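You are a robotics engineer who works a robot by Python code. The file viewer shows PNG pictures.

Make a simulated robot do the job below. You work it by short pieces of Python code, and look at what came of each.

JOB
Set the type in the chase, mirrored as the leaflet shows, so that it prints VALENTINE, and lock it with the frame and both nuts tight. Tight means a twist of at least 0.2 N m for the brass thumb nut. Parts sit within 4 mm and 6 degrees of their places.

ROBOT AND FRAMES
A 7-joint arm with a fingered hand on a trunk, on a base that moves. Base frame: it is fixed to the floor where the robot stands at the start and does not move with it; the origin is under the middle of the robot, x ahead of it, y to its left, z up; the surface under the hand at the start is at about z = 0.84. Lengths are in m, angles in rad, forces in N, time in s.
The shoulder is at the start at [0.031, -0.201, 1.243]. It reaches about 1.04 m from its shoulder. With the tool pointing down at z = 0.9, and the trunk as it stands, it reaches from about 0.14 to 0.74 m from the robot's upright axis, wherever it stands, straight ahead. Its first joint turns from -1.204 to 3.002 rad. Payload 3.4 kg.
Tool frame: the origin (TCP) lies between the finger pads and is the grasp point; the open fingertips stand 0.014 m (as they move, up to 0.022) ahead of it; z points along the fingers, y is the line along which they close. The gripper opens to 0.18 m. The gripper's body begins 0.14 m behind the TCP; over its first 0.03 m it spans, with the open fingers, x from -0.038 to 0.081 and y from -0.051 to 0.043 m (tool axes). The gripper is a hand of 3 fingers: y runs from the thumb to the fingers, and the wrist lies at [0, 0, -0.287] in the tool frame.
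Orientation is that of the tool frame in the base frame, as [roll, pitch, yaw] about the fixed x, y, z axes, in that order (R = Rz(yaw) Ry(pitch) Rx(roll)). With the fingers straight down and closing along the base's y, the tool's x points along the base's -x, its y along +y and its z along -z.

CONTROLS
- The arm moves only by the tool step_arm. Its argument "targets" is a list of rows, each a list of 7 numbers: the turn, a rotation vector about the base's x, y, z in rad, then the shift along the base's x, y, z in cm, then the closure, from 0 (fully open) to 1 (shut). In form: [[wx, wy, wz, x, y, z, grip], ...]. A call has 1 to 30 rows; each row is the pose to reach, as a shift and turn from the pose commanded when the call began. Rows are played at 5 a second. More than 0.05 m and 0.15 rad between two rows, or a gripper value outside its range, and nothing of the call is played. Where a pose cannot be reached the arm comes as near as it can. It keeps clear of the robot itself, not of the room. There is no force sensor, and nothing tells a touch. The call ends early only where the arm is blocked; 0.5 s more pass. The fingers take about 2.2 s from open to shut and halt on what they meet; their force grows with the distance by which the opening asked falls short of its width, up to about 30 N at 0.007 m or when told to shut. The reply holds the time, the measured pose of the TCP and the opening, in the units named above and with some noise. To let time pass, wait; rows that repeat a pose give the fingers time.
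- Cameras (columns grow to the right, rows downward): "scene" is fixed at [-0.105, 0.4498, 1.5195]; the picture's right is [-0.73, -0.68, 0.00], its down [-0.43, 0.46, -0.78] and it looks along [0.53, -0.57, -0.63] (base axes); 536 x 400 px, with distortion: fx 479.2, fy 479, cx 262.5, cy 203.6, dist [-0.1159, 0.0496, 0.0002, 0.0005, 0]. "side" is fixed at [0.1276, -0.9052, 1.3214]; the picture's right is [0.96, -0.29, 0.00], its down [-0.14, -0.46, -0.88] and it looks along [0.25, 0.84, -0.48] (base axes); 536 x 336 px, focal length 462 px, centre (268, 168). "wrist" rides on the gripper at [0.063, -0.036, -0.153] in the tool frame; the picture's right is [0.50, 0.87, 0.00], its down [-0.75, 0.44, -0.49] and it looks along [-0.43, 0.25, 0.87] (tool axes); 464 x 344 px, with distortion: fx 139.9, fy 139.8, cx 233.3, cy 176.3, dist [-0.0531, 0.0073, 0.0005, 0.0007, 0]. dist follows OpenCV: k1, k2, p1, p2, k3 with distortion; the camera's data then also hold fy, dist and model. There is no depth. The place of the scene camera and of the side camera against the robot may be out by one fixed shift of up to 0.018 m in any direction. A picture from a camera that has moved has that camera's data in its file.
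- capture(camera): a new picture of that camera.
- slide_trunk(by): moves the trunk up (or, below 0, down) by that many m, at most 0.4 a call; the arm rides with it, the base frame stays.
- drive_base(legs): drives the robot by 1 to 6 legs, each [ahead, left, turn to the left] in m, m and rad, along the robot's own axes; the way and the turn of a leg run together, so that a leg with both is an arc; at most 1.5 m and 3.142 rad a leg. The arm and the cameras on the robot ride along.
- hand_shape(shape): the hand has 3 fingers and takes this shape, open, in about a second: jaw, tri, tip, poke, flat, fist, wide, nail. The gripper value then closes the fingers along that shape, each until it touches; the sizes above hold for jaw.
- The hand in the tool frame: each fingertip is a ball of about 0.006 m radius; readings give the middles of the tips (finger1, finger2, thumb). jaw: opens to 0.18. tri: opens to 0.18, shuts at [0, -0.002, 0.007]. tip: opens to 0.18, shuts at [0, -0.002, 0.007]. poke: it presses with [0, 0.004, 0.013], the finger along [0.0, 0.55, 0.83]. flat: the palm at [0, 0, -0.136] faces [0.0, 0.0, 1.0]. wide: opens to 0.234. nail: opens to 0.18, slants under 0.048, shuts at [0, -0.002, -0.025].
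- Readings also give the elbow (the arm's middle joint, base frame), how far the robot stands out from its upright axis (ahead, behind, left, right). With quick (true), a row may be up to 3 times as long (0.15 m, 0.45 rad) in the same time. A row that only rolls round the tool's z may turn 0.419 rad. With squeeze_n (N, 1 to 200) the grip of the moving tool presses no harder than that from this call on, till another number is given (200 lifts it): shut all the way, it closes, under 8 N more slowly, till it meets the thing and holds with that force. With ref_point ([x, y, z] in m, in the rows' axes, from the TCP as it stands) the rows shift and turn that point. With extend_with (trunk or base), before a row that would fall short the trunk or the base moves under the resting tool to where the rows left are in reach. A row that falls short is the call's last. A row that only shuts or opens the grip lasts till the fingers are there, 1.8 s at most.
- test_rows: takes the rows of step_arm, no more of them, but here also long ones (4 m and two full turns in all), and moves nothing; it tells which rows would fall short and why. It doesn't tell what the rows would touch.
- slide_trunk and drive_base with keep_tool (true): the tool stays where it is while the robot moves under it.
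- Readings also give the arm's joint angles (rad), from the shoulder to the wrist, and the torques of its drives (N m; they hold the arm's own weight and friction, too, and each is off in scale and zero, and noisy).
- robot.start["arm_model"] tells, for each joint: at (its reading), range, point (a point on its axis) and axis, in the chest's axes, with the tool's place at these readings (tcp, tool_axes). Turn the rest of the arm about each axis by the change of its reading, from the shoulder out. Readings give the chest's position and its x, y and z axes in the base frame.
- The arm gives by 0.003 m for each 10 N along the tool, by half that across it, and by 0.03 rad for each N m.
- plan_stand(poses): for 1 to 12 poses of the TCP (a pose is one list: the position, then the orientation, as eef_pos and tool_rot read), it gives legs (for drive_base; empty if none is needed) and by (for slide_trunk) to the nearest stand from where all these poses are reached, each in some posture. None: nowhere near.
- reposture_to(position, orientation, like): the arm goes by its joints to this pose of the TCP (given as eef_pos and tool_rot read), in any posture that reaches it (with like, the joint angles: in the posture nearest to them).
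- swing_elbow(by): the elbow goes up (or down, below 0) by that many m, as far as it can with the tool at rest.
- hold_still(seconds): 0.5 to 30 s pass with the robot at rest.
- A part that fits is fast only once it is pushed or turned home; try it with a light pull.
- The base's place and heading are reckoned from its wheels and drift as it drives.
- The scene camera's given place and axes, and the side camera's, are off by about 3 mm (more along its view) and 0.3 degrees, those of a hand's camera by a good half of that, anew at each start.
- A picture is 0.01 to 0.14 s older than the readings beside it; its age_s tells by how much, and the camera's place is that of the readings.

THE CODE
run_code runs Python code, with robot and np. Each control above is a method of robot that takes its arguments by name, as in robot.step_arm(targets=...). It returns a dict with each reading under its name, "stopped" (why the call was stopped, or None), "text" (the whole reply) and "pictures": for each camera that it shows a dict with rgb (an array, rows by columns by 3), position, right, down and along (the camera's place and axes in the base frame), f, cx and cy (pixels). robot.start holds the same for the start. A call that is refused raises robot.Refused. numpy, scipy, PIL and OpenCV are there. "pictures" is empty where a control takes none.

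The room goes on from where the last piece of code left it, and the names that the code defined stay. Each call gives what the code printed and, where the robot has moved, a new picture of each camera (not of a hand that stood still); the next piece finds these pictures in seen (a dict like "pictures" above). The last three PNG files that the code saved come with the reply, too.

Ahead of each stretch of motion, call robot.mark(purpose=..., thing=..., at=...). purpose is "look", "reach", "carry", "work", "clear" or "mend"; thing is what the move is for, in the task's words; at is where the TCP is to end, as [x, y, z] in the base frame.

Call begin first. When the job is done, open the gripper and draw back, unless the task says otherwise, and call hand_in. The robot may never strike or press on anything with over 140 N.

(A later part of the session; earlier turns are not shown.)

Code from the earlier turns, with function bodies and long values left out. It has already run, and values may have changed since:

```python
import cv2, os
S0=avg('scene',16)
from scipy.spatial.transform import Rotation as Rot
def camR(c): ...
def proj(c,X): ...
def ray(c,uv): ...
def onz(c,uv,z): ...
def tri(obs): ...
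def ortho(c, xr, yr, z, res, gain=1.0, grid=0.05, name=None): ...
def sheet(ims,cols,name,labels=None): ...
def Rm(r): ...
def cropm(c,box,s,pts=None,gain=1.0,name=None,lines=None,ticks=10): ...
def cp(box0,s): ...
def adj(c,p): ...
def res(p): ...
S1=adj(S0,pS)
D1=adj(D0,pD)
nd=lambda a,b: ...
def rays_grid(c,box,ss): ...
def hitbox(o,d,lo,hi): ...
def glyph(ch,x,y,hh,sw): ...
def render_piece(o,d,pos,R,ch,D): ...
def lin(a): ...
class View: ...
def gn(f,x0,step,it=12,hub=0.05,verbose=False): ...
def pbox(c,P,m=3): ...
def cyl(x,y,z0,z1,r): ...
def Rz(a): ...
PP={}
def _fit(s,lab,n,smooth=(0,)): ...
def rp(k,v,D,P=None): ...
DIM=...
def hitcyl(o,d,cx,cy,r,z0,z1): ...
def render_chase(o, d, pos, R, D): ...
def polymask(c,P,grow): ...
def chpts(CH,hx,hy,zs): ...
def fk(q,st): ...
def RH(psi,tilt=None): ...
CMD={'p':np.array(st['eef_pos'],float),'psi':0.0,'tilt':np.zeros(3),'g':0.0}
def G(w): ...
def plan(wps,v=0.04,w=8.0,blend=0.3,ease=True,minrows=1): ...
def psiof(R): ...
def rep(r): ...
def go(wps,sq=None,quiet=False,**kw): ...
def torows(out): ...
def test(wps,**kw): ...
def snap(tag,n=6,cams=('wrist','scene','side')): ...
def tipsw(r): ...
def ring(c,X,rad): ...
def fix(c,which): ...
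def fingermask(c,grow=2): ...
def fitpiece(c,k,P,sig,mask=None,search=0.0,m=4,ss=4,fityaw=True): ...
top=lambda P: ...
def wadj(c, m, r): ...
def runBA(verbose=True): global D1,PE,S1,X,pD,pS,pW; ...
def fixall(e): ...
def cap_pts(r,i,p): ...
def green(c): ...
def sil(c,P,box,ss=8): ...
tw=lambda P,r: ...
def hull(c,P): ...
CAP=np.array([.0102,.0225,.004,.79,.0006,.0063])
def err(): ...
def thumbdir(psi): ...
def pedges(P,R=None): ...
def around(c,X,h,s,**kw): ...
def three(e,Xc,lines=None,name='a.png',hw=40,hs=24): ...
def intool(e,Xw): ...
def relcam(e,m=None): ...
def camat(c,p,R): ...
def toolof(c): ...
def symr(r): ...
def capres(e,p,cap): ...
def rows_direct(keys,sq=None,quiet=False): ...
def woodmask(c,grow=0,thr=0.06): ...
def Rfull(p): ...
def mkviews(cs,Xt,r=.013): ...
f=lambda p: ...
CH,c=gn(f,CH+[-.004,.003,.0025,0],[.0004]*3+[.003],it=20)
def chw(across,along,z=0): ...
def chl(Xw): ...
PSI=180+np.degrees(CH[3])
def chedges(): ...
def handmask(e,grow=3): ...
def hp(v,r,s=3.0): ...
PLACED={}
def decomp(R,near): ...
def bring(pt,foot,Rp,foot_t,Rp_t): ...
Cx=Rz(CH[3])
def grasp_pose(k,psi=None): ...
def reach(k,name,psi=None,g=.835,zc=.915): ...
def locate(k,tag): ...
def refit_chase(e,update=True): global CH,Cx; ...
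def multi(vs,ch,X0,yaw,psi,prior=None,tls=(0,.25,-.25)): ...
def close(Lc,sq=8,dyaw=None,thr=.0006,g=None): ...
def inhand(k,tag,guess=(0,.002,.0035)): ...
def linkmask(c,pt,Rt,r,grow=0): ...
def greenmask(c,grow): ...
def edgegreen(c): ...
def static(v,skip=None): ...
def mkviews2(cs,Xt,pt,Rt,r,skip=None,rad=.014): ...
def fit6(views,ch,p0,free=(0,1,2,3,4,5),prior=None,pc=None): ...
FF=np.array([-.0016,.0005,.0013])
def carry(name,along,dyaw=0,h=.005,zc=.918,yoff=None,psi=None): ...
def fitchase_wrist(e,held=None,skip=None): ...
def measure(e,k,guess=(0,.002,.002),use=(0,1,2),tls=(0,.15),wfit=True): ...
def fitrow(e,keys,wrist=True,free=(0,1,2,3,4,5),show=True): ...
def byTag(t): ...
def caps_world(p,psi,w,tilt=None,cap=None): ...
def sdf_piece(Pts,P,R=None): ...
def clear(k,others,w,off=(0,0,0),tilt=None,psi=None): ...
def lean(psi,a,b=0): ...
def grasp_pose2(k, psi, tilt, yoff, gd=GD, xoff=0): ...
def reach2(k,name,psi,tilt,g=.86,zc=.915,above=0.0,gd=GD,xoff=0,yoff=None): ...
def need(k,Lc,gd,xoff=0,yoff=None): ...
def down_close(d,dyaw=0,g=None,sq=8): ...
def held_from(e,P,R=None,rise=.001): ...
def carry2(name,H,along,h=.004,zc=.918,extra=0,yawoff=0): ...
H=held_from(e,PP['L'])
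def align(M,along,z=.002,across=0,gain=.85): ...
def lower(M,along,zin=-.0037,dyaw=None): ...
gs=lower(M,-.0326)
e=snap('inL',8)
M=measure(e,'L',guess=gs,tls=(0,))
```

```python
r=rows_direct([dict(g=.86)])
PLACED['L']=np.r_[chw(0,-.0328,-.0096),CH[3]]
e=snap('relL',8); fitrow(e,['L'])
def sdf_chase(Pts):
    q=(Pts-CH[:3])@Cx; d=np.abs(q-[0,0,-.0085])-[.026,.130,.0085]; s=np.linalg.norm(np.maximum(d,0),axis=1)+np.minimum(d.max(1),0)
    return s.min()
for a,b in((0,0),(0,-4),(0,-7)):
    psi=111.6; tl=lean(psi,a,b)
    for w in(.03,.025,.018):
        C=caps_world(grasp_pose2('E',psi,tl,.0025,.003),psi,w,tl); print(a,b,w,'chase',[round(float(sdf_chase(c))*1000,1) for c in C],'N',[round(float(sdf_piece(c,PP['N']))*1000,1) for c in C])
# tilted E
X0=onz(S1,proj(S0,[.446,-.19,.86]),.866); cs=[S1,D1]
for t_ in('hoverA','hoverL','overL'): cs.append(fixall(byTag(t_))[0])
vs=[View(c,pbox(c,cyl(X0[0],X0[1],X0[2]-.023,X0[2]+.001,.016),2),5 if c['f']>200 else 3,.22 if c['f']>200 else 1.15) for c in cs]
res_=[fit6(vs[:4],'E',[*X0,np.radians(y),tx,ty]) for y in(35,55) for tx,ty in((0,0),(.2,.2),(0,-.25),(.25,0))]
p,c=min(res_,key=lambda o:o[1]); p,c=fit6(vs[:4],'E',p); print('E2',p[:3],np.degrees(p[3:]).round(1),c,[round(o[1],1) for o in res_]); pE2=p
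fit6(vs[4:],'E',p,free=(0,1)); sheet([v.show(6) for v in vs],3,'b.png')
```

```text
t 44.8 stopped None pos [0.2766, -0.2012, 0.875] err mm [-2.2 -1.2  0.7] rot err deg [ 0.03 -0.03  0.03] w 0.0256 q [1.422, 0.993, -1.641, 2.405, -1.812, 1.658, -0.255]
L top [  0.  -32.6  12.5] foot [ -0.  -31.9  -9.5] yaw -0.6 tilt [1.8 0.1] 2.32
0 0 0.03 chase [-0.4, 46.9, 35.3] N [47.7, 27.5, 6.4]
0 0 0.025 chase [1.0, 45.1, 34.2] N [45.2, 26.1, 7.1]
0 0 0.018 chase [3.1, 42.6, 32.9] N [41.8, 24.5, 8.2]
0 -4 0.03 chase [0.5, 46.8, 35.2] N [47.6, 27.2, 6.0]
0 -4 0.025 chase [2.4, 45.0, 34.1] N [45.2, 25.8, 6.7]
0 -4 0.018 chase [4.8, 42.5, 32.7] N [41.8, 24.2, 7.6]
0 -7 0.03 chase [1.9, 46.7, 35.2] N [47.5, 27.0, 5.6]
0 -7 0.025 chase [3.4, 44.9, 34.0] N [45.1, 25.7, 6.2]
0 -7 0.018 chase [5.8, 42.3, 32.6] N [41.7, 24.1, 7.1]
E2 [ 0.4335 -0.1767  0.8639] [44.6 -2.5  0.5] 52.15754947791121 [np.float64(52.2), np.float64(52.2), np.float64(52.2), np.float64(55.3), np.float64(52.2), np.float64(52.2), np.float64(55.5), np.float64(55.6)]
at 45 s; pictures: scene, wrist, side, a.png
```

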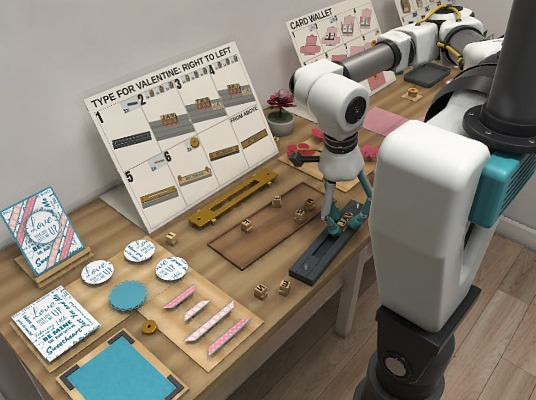

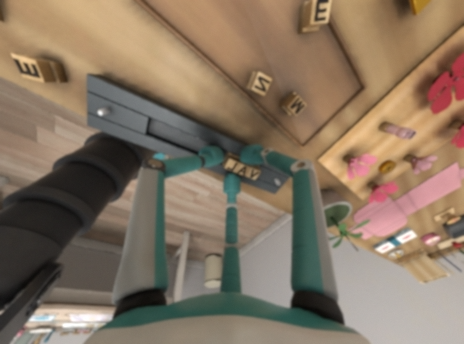

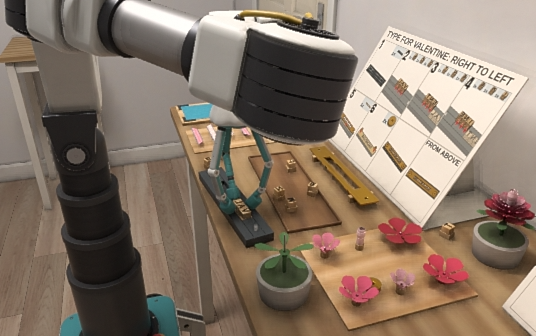

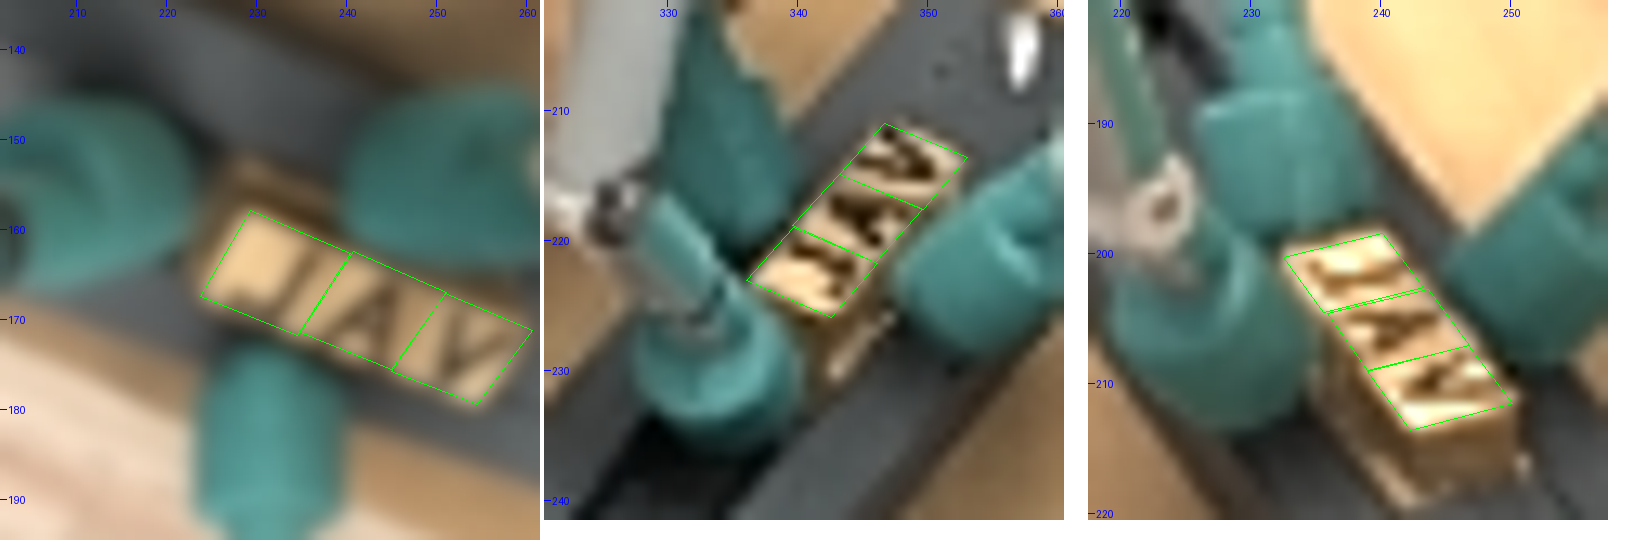

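```python
res_=[fit6(vs[:4],'E',[*pE2[:3],np.radians(y),0,0]) for y in(44.6,224.6)]
print([(np.degrees(o[0][3:]).round(1),round(o[1],1)) for o in res_]); p,c=min(res_,key=lambda o:o[1]); p,c=fit6(vs[:4],'E',p); pE2=p; print(p)
PP['p2']=np.r_[p[:3]-[0,0,DIM['H']],p[3]]
sheet([v.show(5) for v in vs[:4]],2,'b.png')
X0=onz(D1,[447.7,227.0],.8603); print(X0)
mT=np.ones((400,536),np.uint8); cv2.fillPoly(mT,[np.array([[270,134],[273.5,137],[279,152],[260,152]],np.int32)],0)
vT=[View(D1,pbox(D1,cyl(X0[0],X0[1],X0[2]-.023,X0[2]+.001,.014),2),5,.22)]
res_=[fit6(vT,'T',[*X0,np.radians(y),0,0],free=(0,1,3)) for y in range(0,360,30)]
for o in sorted(res_,key=lambda o:o[1])[:5]: print(o[0][:3],np.degrees(o[0][3]).round(1),round(o[1],2))
p,c=min(res_,key=lambda o:o[1]); fit6(vT,'T',p,free=(0,1,3)); PP['p5']=np.r_[p[:3]-[0,0,DIM['H']],p[3]]
sheet([vT[0].show(12),around(S1,top(PP['p5']),14,12,gain=1.4,lines=pedges(PP['p5'])[:1])],2,'a.png')
```

```text
[(array([44.8, -2.4,  0.5]), np.float64(52.2)), (array([225.3,  -1.1,   0.4]), np.float64(39.4))]
[ 0.4336 -0.1769  0.8639  3.9315 -0.0185  0.0066]
[ 0.6041 -0.3737  0.8603]
[ 0.6074 -0.3701  0.8603] 110.5 4.33
[ 0.6075 -0.3702  0.8603] 289.3 4.99
[ 0.6075 -0.3702  0.8603] 289.5 5.0
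[ 0.6051 -0.3721  0.8603] 291.0 5.54
[ 0.6074 -0.3706  0.8603] 15.1 5.57
at 45 s; pictures: b.png, a.png
```

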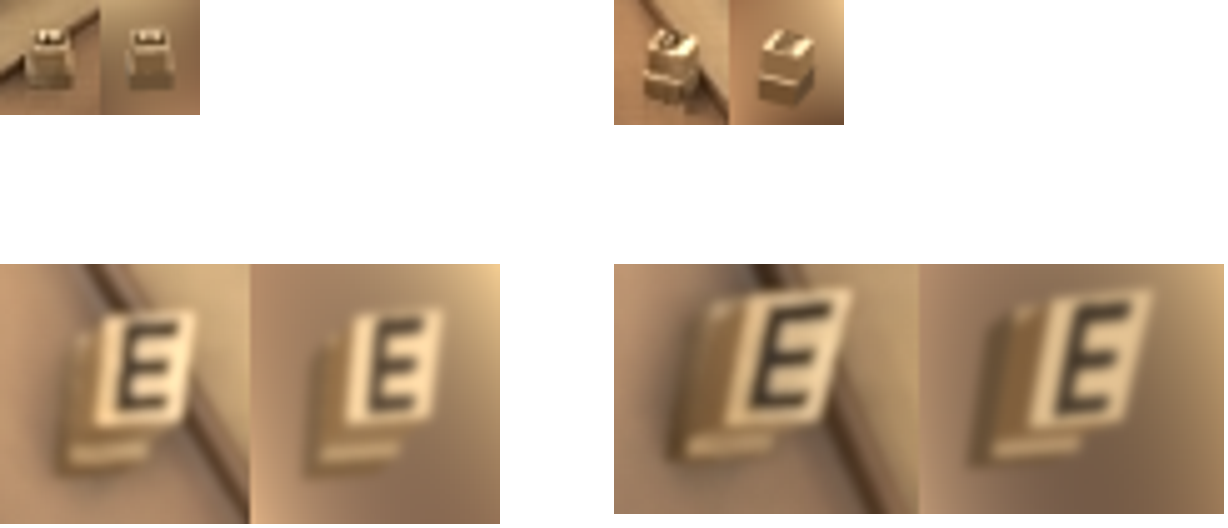

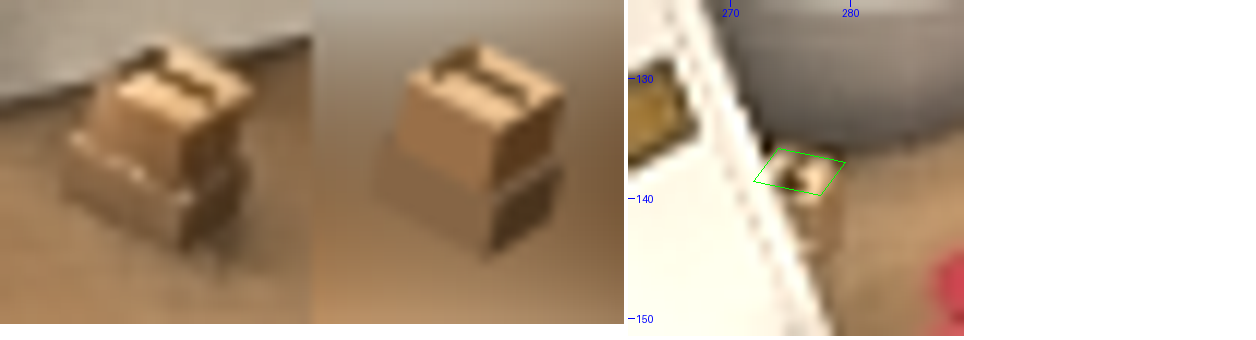

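```python
YOFF=.0025
psi=111.6; tl=lean(psi,0,-4)
tgt=reach2('E','type E',psi,tl,above=.008,gd=.003,xoff=0); Lc=locate('E','overE'); d=need('E',Lc,.003,0)
```

```text
t 48.7 stopped None pos [0.2596, 0.0002, 0.8718] err mm [-1.8  0.8  0.8] rot err deg [ 0.18 -0.03  0.05] w 0.0243 q [1.372, 0.356, -1.62, 2.243, -1.833, 1.677, 1.508]
in tool [ 1.4  2.3 11. ] yaw off -1.0 (earlier estimate -0.0 ) vs map [ 0.5 -0.9] read z 11.5 3.42
need [ 0.9 -1.5 -7.2]
at 49 s; pictures: scene, wrist, side, a.png
```

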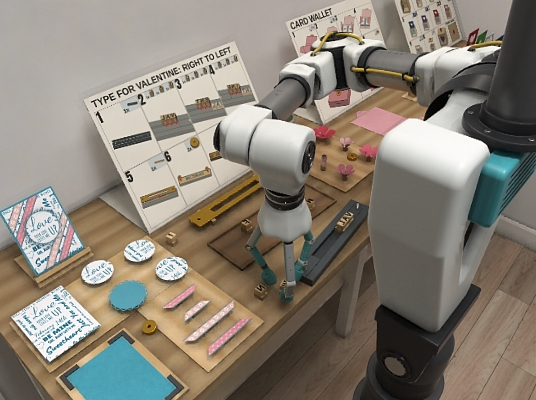

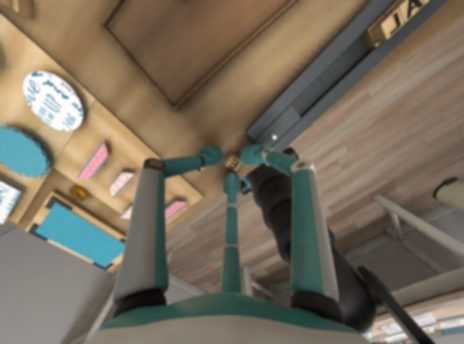

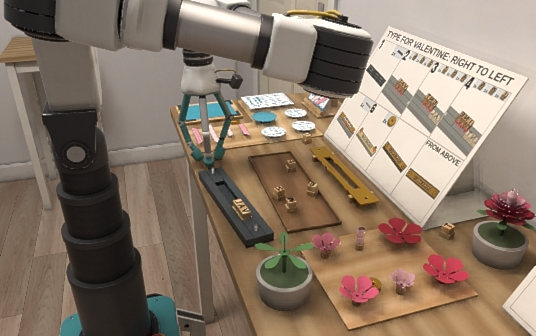

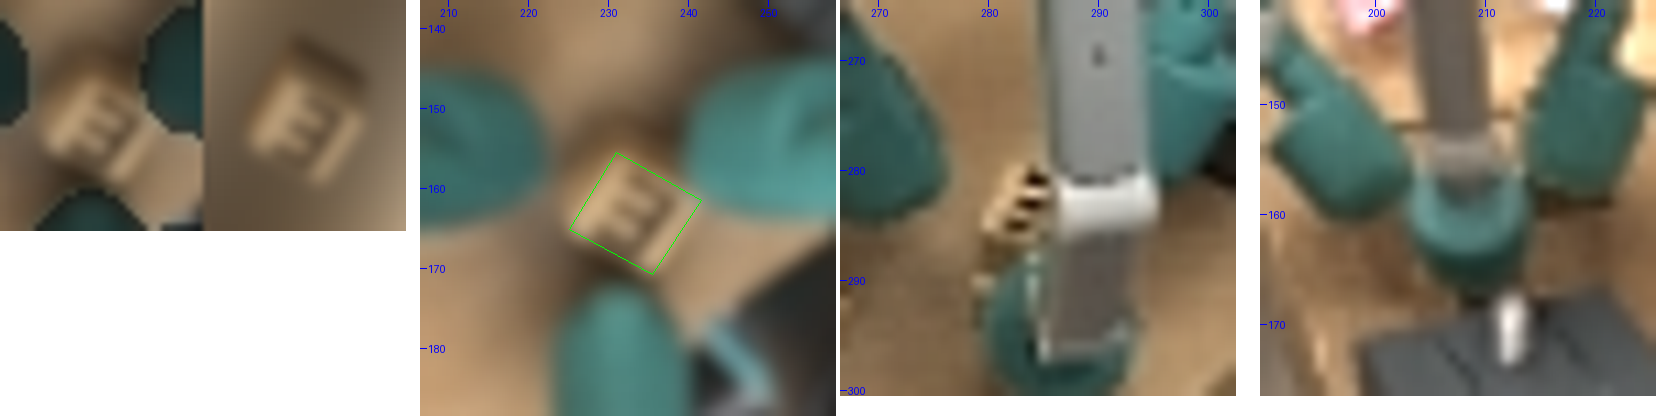

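```python
def carry3(name,along,h=.0035,zc=.918,a=9,b=0,dpsi=0,topq=(.0005,.0028,.0015),via=None):
    psi=PSI+dpsi; tilt=lean(psi,a,b); Rh=RH(psi,tilt); tgt=chw(0,along,h+DIM['H'])-Rh@topq; c=tgt-FF; p0=CMD['p']; u=c-p0; u[2]=0; L=np.linalg.norm(u); u/=L
    robot.mark(purpose='carry',thing=name,at=(tgt-[0,0,.007]).tolist())
    first=via if via is not None else [dict(p=p0+[0,0,.028],v=.013),dict(p=np.r_[(p0+u*min(.025,L/3))[:2],zc],v=.03)]
    r=go(first+[dict(p=np.r_[(c-u*min(.015,L/3))[:2],zc],psi=psi,tilt=tilt,v=.035),dict(p=c+[0,0,.016],v=.015),dict(p=c,v=.006)])
    print(r['fingertips']); return np.array(topq)
def gripped(r):
    t=np.array(r['fingertips']); gap=t[0,0]-t[1,0]; print('finger gap',round(gap*1000,1)); return .0225<gap<.029
r=down_close(d,dyaw=-.5)
if gripped(r):
    gs=carry3('type E',-.0166+.0032,b=-1); e=snap('hoverE',8); M=measure(e,'E',guess=gs,tls=(0,))
```

```text
t 50.5 stopped None pos [0.2611, -0.0015, 0.8664] err mm [-1.1  0.6  2.6] rot err deg [ 0.12 -0.02 -0.08] w 0.0114 q [1.363, 0.37, -1.628, 2.239, -1.847, 1.669, 1.503]
[[0.0128, 0.0075, 0.0079], [-0.013, 0.0063, 0.0079], [0.0001, -0.012, 0.008]]
finger gap 25.8
t 54.8 stopped None pos [0.2724, -0.1795, 0.8844] err mm [-2.4  0.3  2.9] rot err deg [ 0.11  0.27 -0.12] w 0.0109 q [1.492, 0.909, -1.71, 2.45, -1.833, 1.634, -0.157]
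[[0.012, 0.007, 0.0084], [-0.0123, 0.0057, 0.0082], [0.0001, -0.012, 0.008]]
camfix [-1.8  0.3 -1.5 -3.2] tcp [ -2.1 -10.3  24.6] read [ -1.3 -10.5  28.2]
top [ -0.8 -11.9  22.4] foot [ -2.  -13.4   0.5] yaw 0.2 tilt [-3.8  3.1] 1.477 tool [1.2 1.3 2.4]
at 55 s; pictures: scene, wrist, side, b.png, a.png
```

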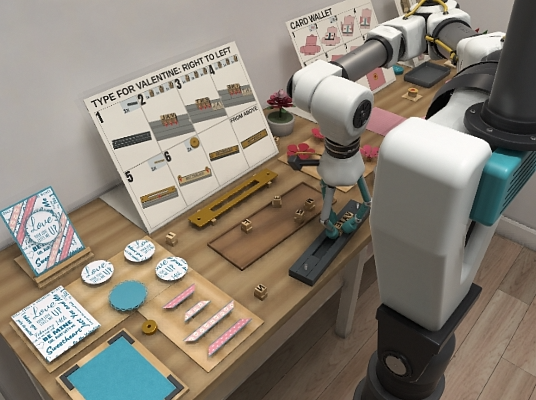

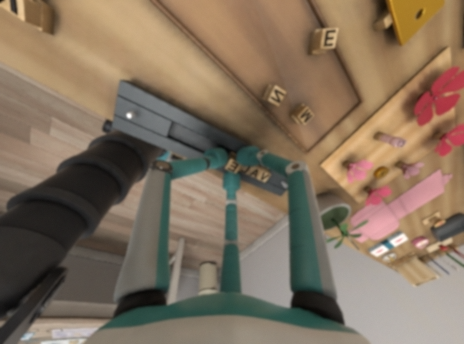

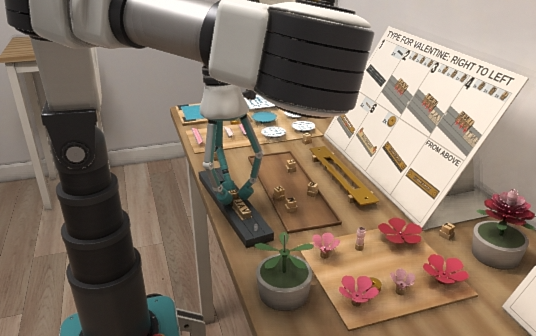

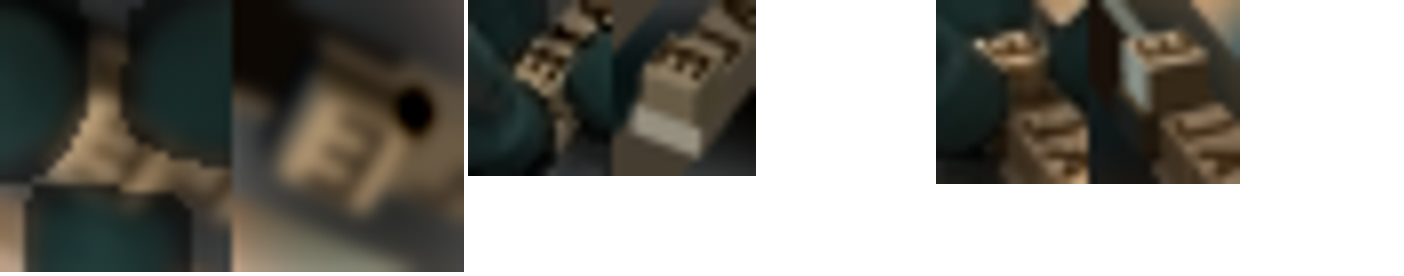

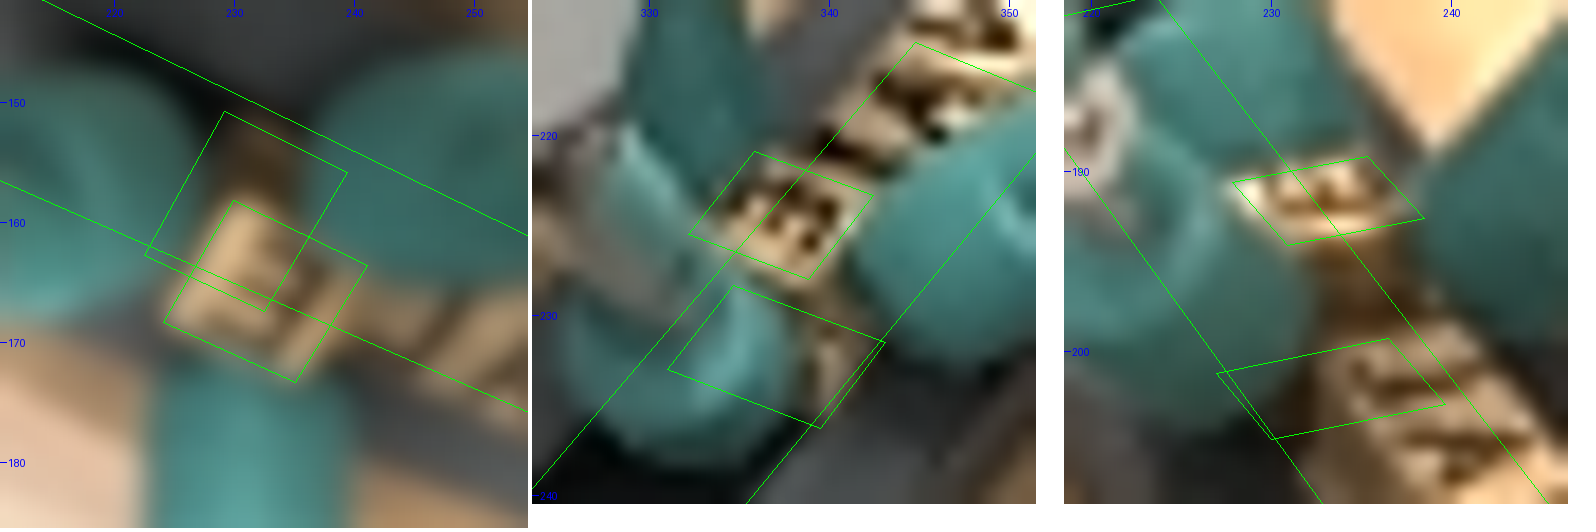

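```python
gs=align(M,-.0146,z=.0018); e=snap('hoverE2',8); M=measure(e,'E',guess=gs,tls=(0,))
```

```text
t 56.0 stopped None pos [0.2729, -0.1831, 0.8848] err mm [-3.  -0.6  1.9] rot err deg [-0.15 -0.25 -0.05] w 0.011 q [1.491, 0.99, -1.7, 2.501, -1.876, 1.581, -0.183]
187.9 [-5.2 -4.4 -0. ] [[0.012, 0.007, 0.0084], [-0.0114, 0.006, 0.007], [-0.0002, -0.0126, 0.0083]]
camfix [ 0.2 -0.2 -0.6  0.3] tcp [ -0.9 -12.9  26.7] read [ -1.4 -14.1  28.6]
top [  0.1 -14.5  23.7] foot [  0.3 -15.3   1.7] yaw 3.0 tilt [-2.3 -0.4] 1.45 tool [0.8 1.3 3.2]
at 56 s; pictures: scene, wrist, side, b.png, a.png
```

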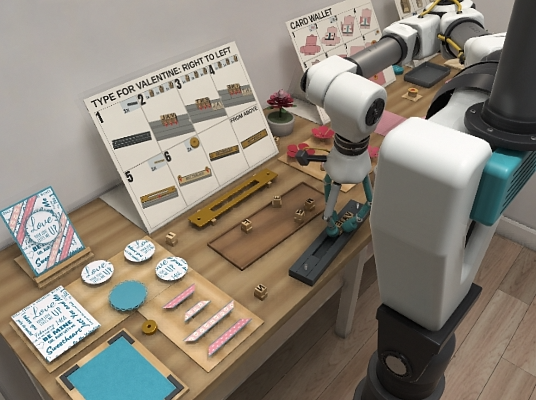

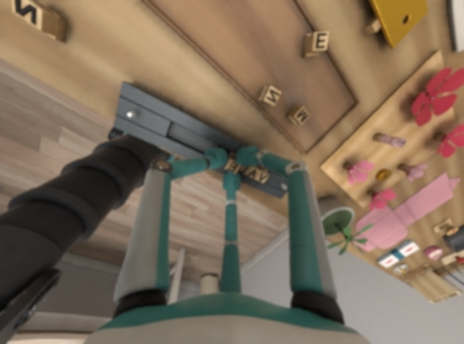

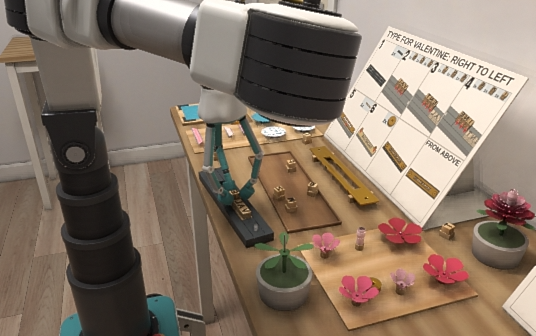

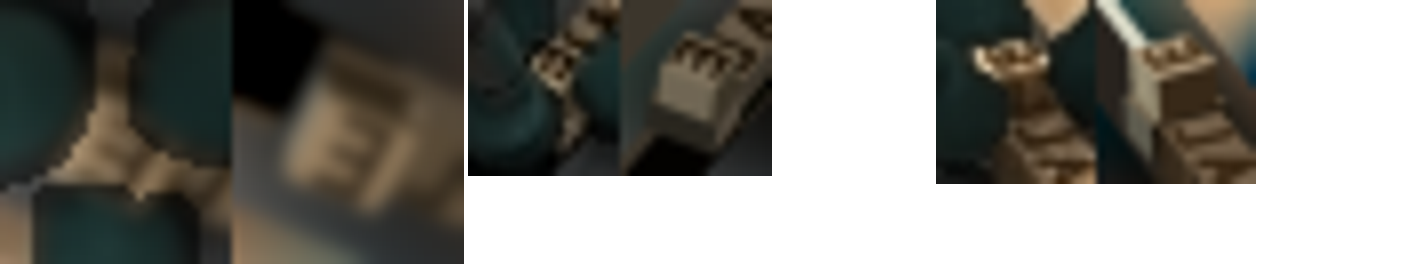

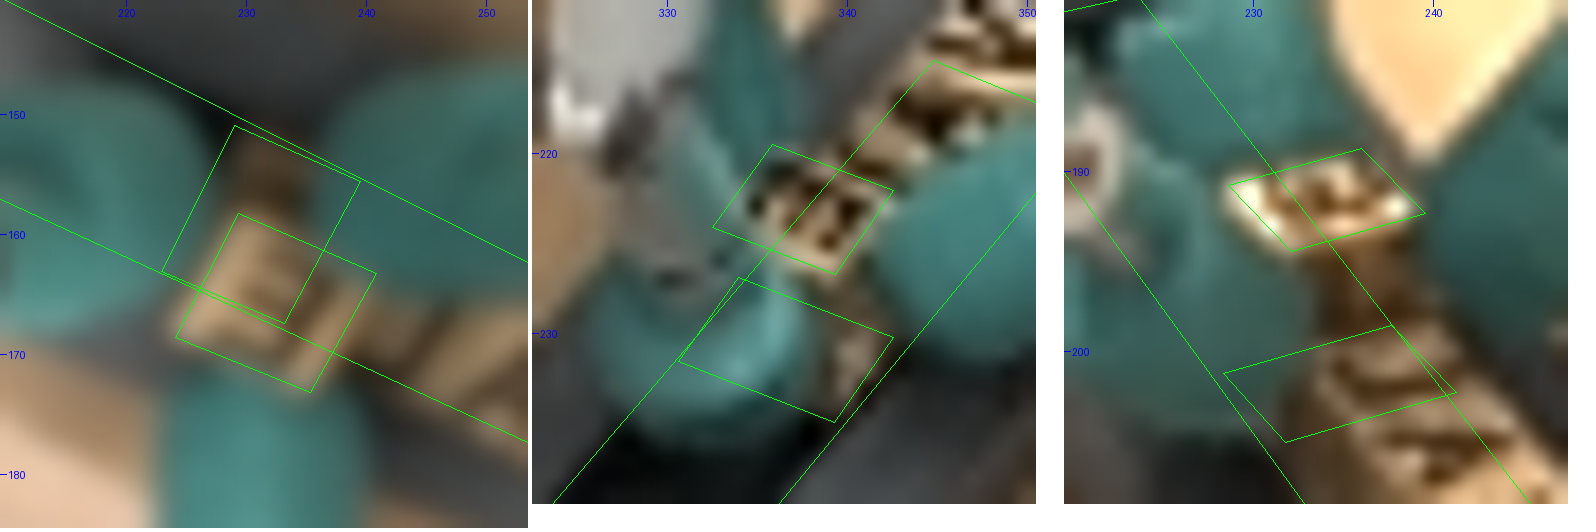

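```python
gs=lower(M,-.0166,zin=-.0042,dyaw=-1.3); e=snap('inE',8); M=measure(e,'E',guess=gs,tls=(0,))
```

```text
t 57.5 stopped None pos [0.274, -0.1848, 0.8787] err mm [-2.  -0.5  1.6] rot err deg [-0.06  0.19 -0.  ] w 0.0116 q [1.477, 0.997, -1.703, 2.492, -1.888, 1.574, -0.171]
[[0.0114, 0.0057, 0.0068], [-0.0121, 0.0058, 0.0063], [-0.0002, -0.0126, 0.0083]]
camfix [-0.7 -0.1  0.3 -0.9] tcp [ -0.7 -14.2  21. ] read [ -0.5 -15.9  22.5]
top [ -0.1 -16.2  18.7] foot [ -0.2 -16.2  -3.3] yaw 0.0 tilt [0.  0.2] 1.523 tool [0.5 1.7 2.5]
at 57 s; pictures: scene, wrist, side, b.png, a.png
```

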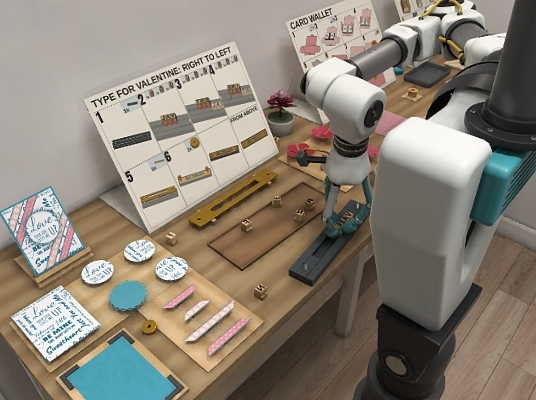

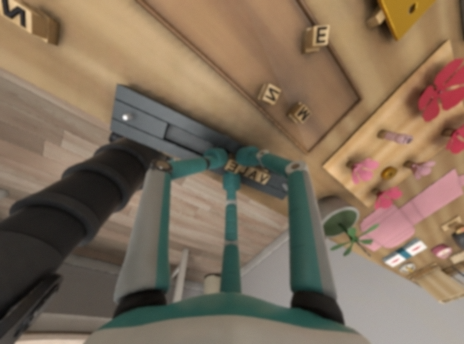

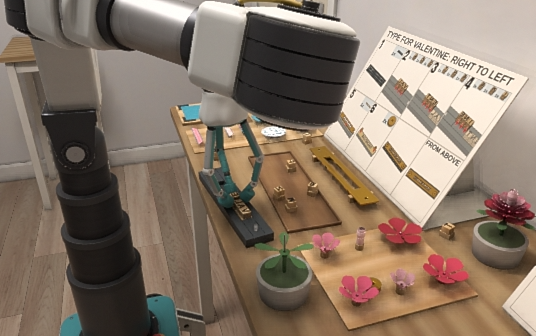

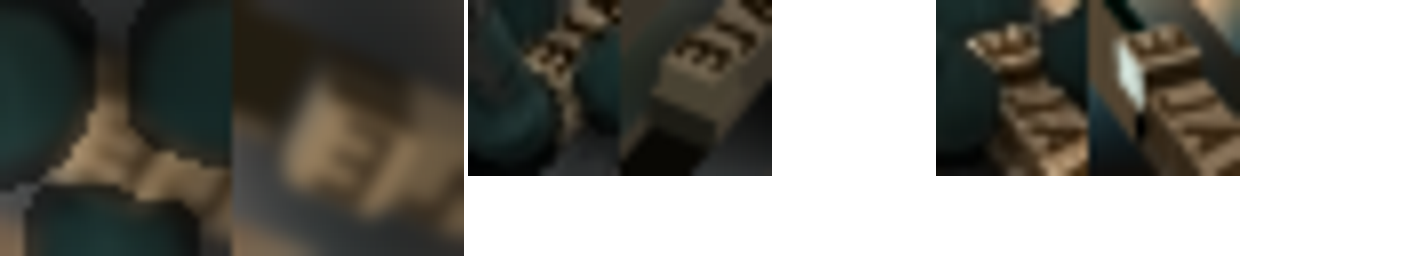

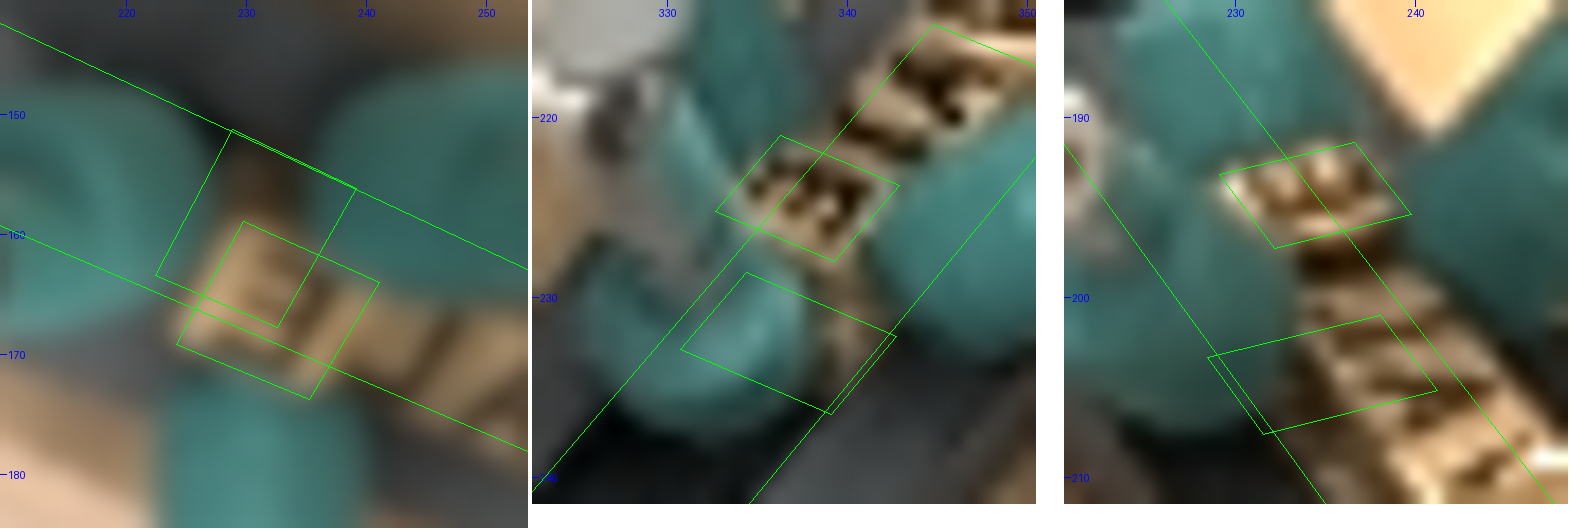

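```python
r=rows_direct([dict(p=CMD['p']+Cx@[0,-.0007,-.0003]),dict(),dict(g=.86)])
PLACED['E']=np.r_[chw(0,-.0166,-.0096),CH[3]]
e=snap('relE',8); fitrow(e,['E'])
print(tri([(S1,(233.5,300.5)),(D1,(219,141.5))]),tri([(S1,(250.9,318.5)),(D1,(201.5,142.5))]))
Wg=fixall(byTag('gripL'))[0]
sheet([ortho(S1,(.23,.34),(0.01,.13),.85,.00025,1.2,grid=.02),ortho(Wg,(.23,.34),(0.01,.13),.85,.00025,1.1,grid=.02),ortho(fixall(byTag('atA'))[0],(.23,.34),(0.01,.13),.85,.00025,1.1,grid=.02)],3,'b.png')
```

```text
t 58.8 stopped None pos [0.2748, -0.1846, 0.8786] err mm [-1.3  0.4  1.8] rot err deg [-0.12  0.18 -0.  ] w 0.0253 q [1.477, 1.0, -1.703, 2.494, -1.888, 1.574, -0.175]
E top [ -3.5 -14.5  14. ] foot [ -0.8 -13.7  -7.9] yaw 8.0 tilt [ 2.1 -6.9] 4.12
(array([0.3   , 0.0874, 0.8568]), [array([-0.04, -0.05]), array([-0.04,  0.03])]) (array([0.2555, 0.0934, 0.8554]), [array([-1.67, -1.68]), array([-1.42,  0.93])])
at 59 s; pictures: scene, wrist, side, a.png, b.png
```

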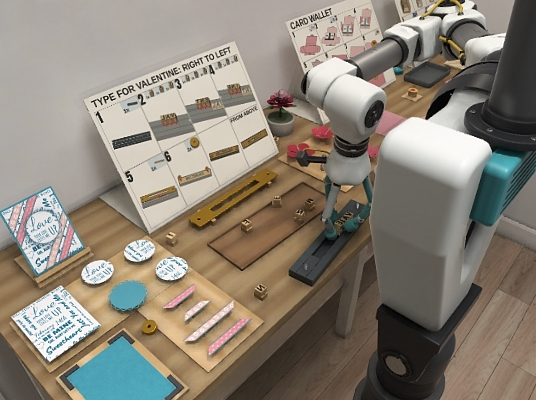

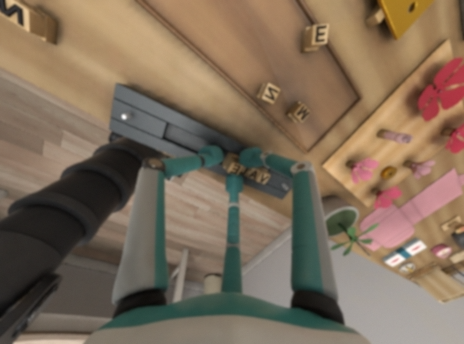

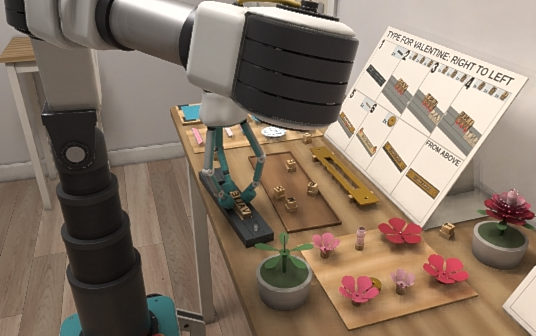

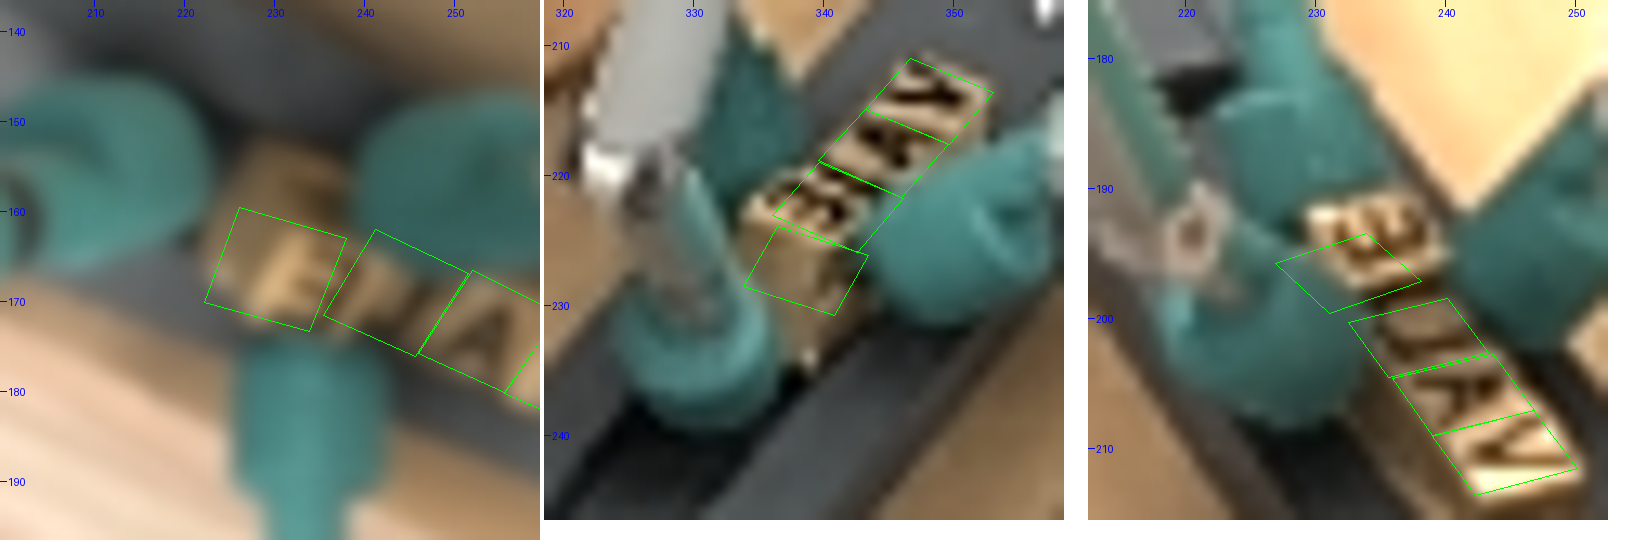

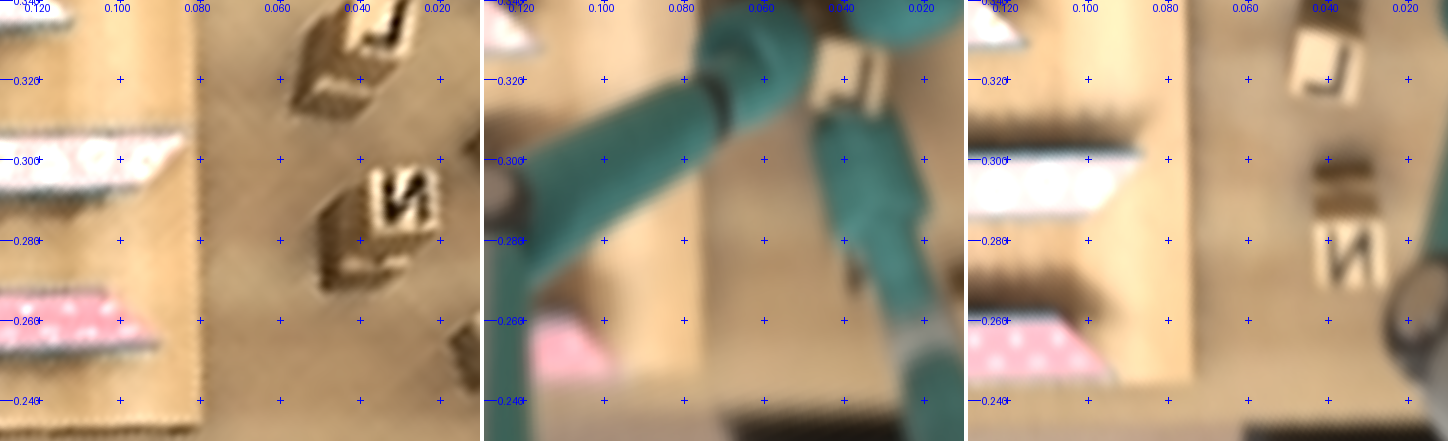

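```python
print(r['fingertips'],r['joint torques'],byTag('inE')['r']['joint torques'])
del PLACED['E']
Wx,Sx,Dx=fixall(e); Wc,pc,v=fitchase_wrist(e); pt,Rt=toolof(Wc)
X0,rr=tri([(Sx,(337.5,221.5)),(Dx,(234.7,194))]); print(chl(X0)*1000,rr)
vs=mkviews2([Wc,Sx,Dx],X0,pt,Rt,e['r'],rad=.018)
res_=[fit6(vs,'E',[*X0,CH[3],*(Cx@[tx,ty,0])[:2]]) for tx in(0.1,.3,.5) for ty in(-.1,.1)]
for p,c in sorted(res_,key=lambda o:o[1])[:3]: print(round(c,2),(chl(p[:3])*1000).round(1),(chl(p[:3]-Rfull(p)@[0,0,.022])*1000).round(1),np.degrees(p[3]-CH[3]).round(1),(Cx.T@np.r_[np.degrees(p[4:]),0]).round(1))
p,c=min(res_,key=lambda o:o[1]); fit6(vs,'E',p); L=pedges(np.r_[p[:3]-Rfull(p)@[0,0,.022],0],Rfull(p))
sheet([x.show(8) for x in vs],3,'b.png')
e0=byTag('inE'); W_,S_,D_=fixall(e0); Xc=chw(0,-.02,.012)
sheet([around(Wc,Xc,22,12,gain=1.5,lines=L),around(Sx,Xc,15,17,gain=1.7),around(Dx,Xc,15,17,gain=1.6),around(W_,Xc,22,12,gain=1.5),around(S_,Xc,15,17,gain=1.7),around(D_,Xc,15,17,gain=1.6)],3,'a.png')
```

```text
[[0.0127, 0.0097, 0.006], [-0.0119, 0.0114, 0.0063], [-0.0001, -0.0183, 0.0071]] [13.16, 2.36, 5.17, 1.64, 0.4, 0.2, -0.07] [12.42, 2.44, 5.23, 1.51, 0.35, 0.04, -0.09]
[  1.0599 -19.3793  22.2056] [array([0.71, 0.67]), array([ 0.88, -0.6 ])]
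4.0 [ -0.1 -19.   21.4] [  0.4 -13.6   0.1] 2.7 [14.4 -1.3  0. ]
4.01 [ -0.1 -19.   21.4] [  0.3 -13.6   0.1] 2.6 [14.5 -1.2  0. ]
4.01 [ -0.2 -19.1  21.4] [  0.3 -13.6   0.1] 2.5 [14.3 -1.1  0. ]
at 59 s; pictures: b.png, a.png
```

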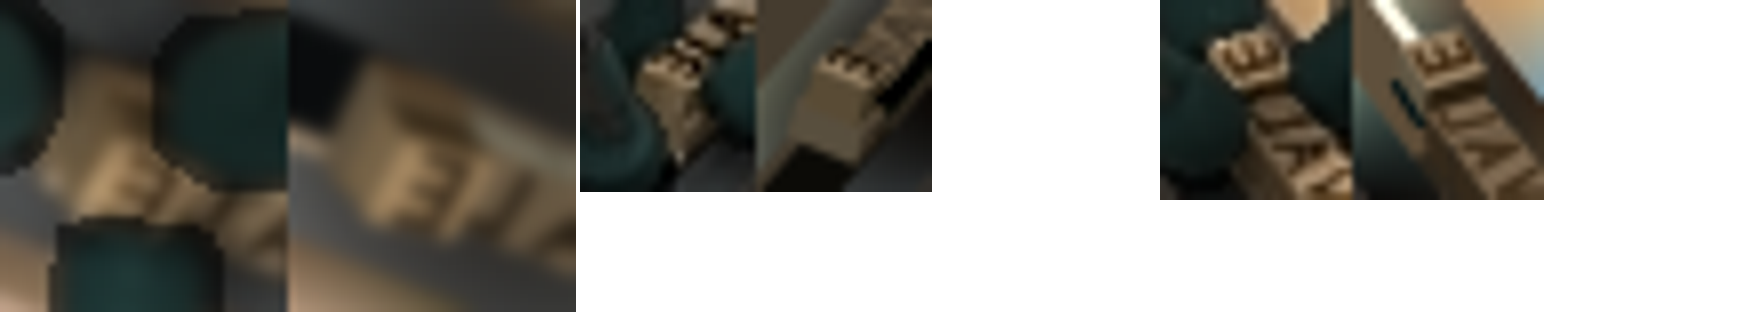

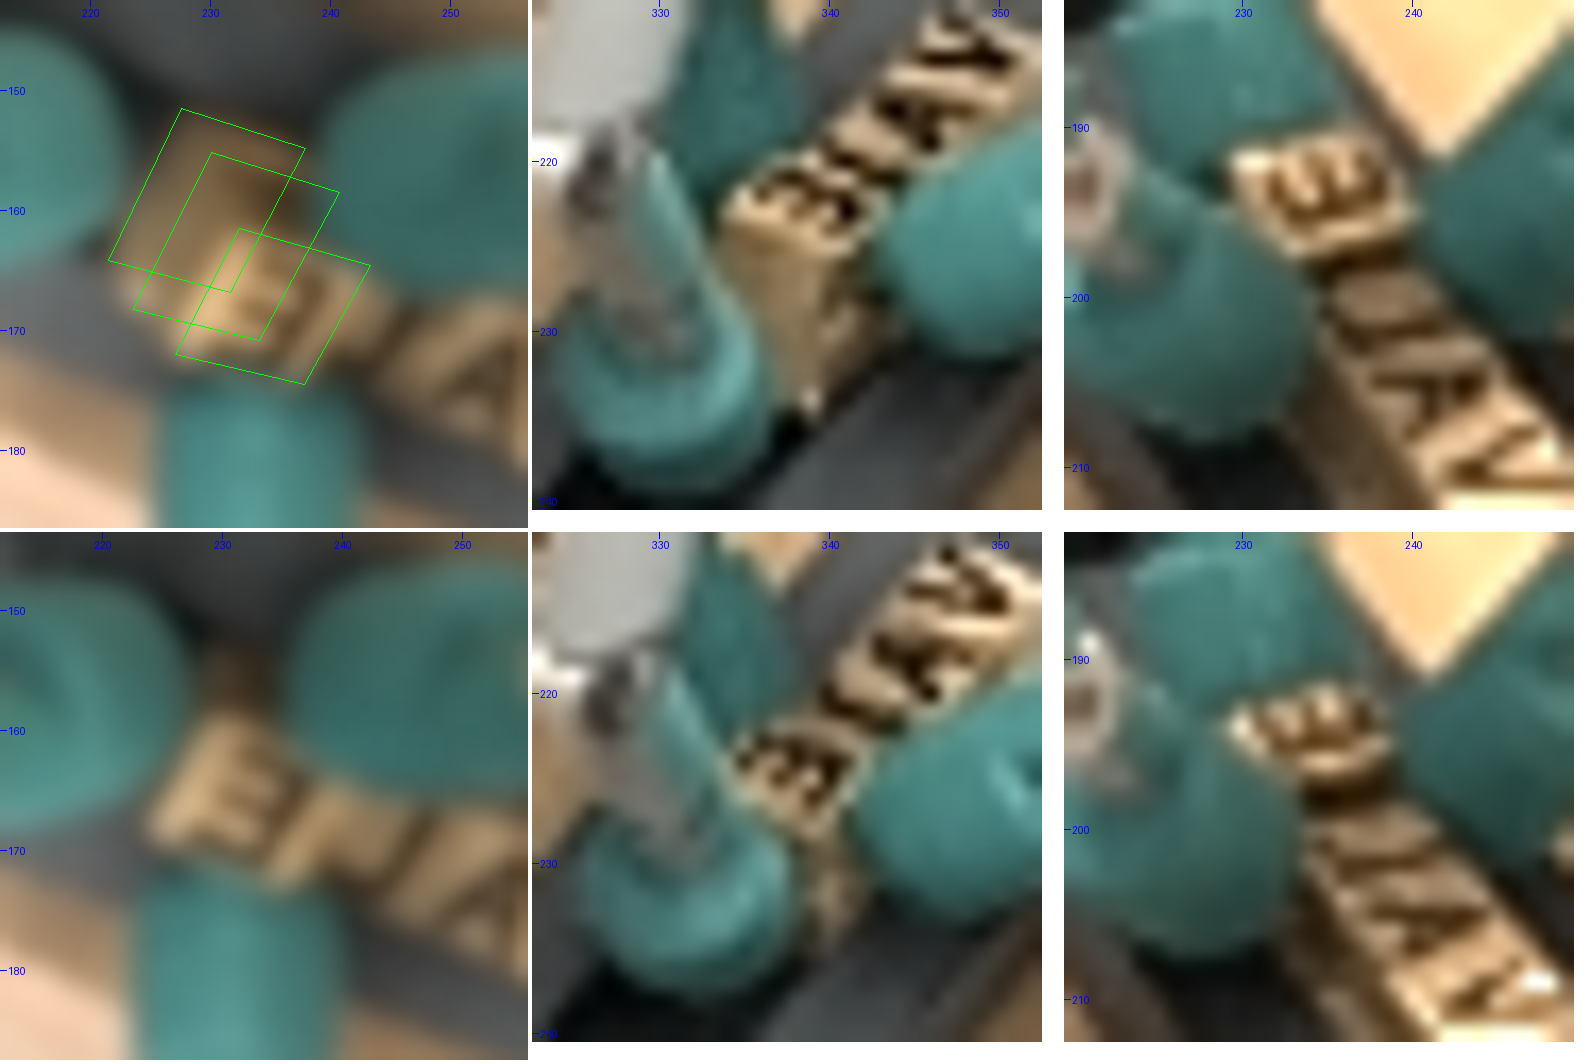

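```python
def caps_now(pt,Rt,r):
    out=[]
    for i in range(3):
        t=np.array(r['fingertips'][i]); rad=np.array([[.866,.5,0],[-.866,.5,0],[0,-1,0]][i])
        P=cap_pts({'fingertips':[rad*.015+[0,0,.007]]},0,CAP)+(t-rad*.015-[0,0,.007]); P=P.reshape(32,7,3)
        side=np.concatenate([P[:,0]+(P[:,1]-P[:,0])*a for a in np.linspace(0,1,8)]); out.append(pt+np.r_[P.reshape(-1,3),side]@Rt.T)
    return out
print('tcp',chl(pt)*1000)
foot=p[:3]-Rfull(p)@[0,0,.022]
for c in caps_now(pt,Rt,r): print('low',(chl(c[c[:,2].argmin()])*1000).round(1),'E',round(sdf_piece(c,foot,Rfull(p))*1000,1),'L',round(sdf_piece(c,PLACED['L'])*1000,1))
for t_ in('relV','relA','relL'):
    e_=byTag(t_); a_,b_=toolof(fixall(e_)[0]); print(t_,e_['r']['fingertips'],[round(chl(c[c[:,2].argmin()])[2]*1000,1) for c in caps_now(a_,b_,e_['r'])])
sheet([around(Dx,Xc+[0,0,.03],45,7,gain=1.4),around(D_,Xc+[0,0,.03],45,7,gain=1.4),around(Sx,Xc+[0,0,.03],45,7,gain=1.4),around(S_,Xc+[0,0,.03],45,7,gain=1.4)],2,'a.png')
```

```text
tcp [ -1.6904 -14.5324  19.1752]
low [ 17.8 -30.1   4. ] E -1.6 L -1.0
low [-21.1 -29.6   1.4] E 1.5 L 0.5
low [ 0.4 10.1 -2.3] E 6.0 L 22.7
relV [[0.0162, 0.0087, 0.0069], [-0.0167, 0.0102, 0.0074], [-0.0012, -0.0174, 0.0082]] [np.float64(1.6), np.float64(1.5), np.float64(-5.5)]
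relA [[0.0161, 0.0094, 0.0068], [-0.0162, 0.0087, 0.0066], [0.0001, -0.0188, 0.0067]] [np.float64(2.8), np.float64(1.8), np.float64(-2.8)]
relL [[0.0157, 0.0085, 0.0075], [-0.0161, 0.0101, 0.0069], [-0.0006, -0.0192, 0.0063]] [np.float64(0.5), np.float64(3.1), np.float64(-3.3)]
at 59 s; pictures: a.png
```

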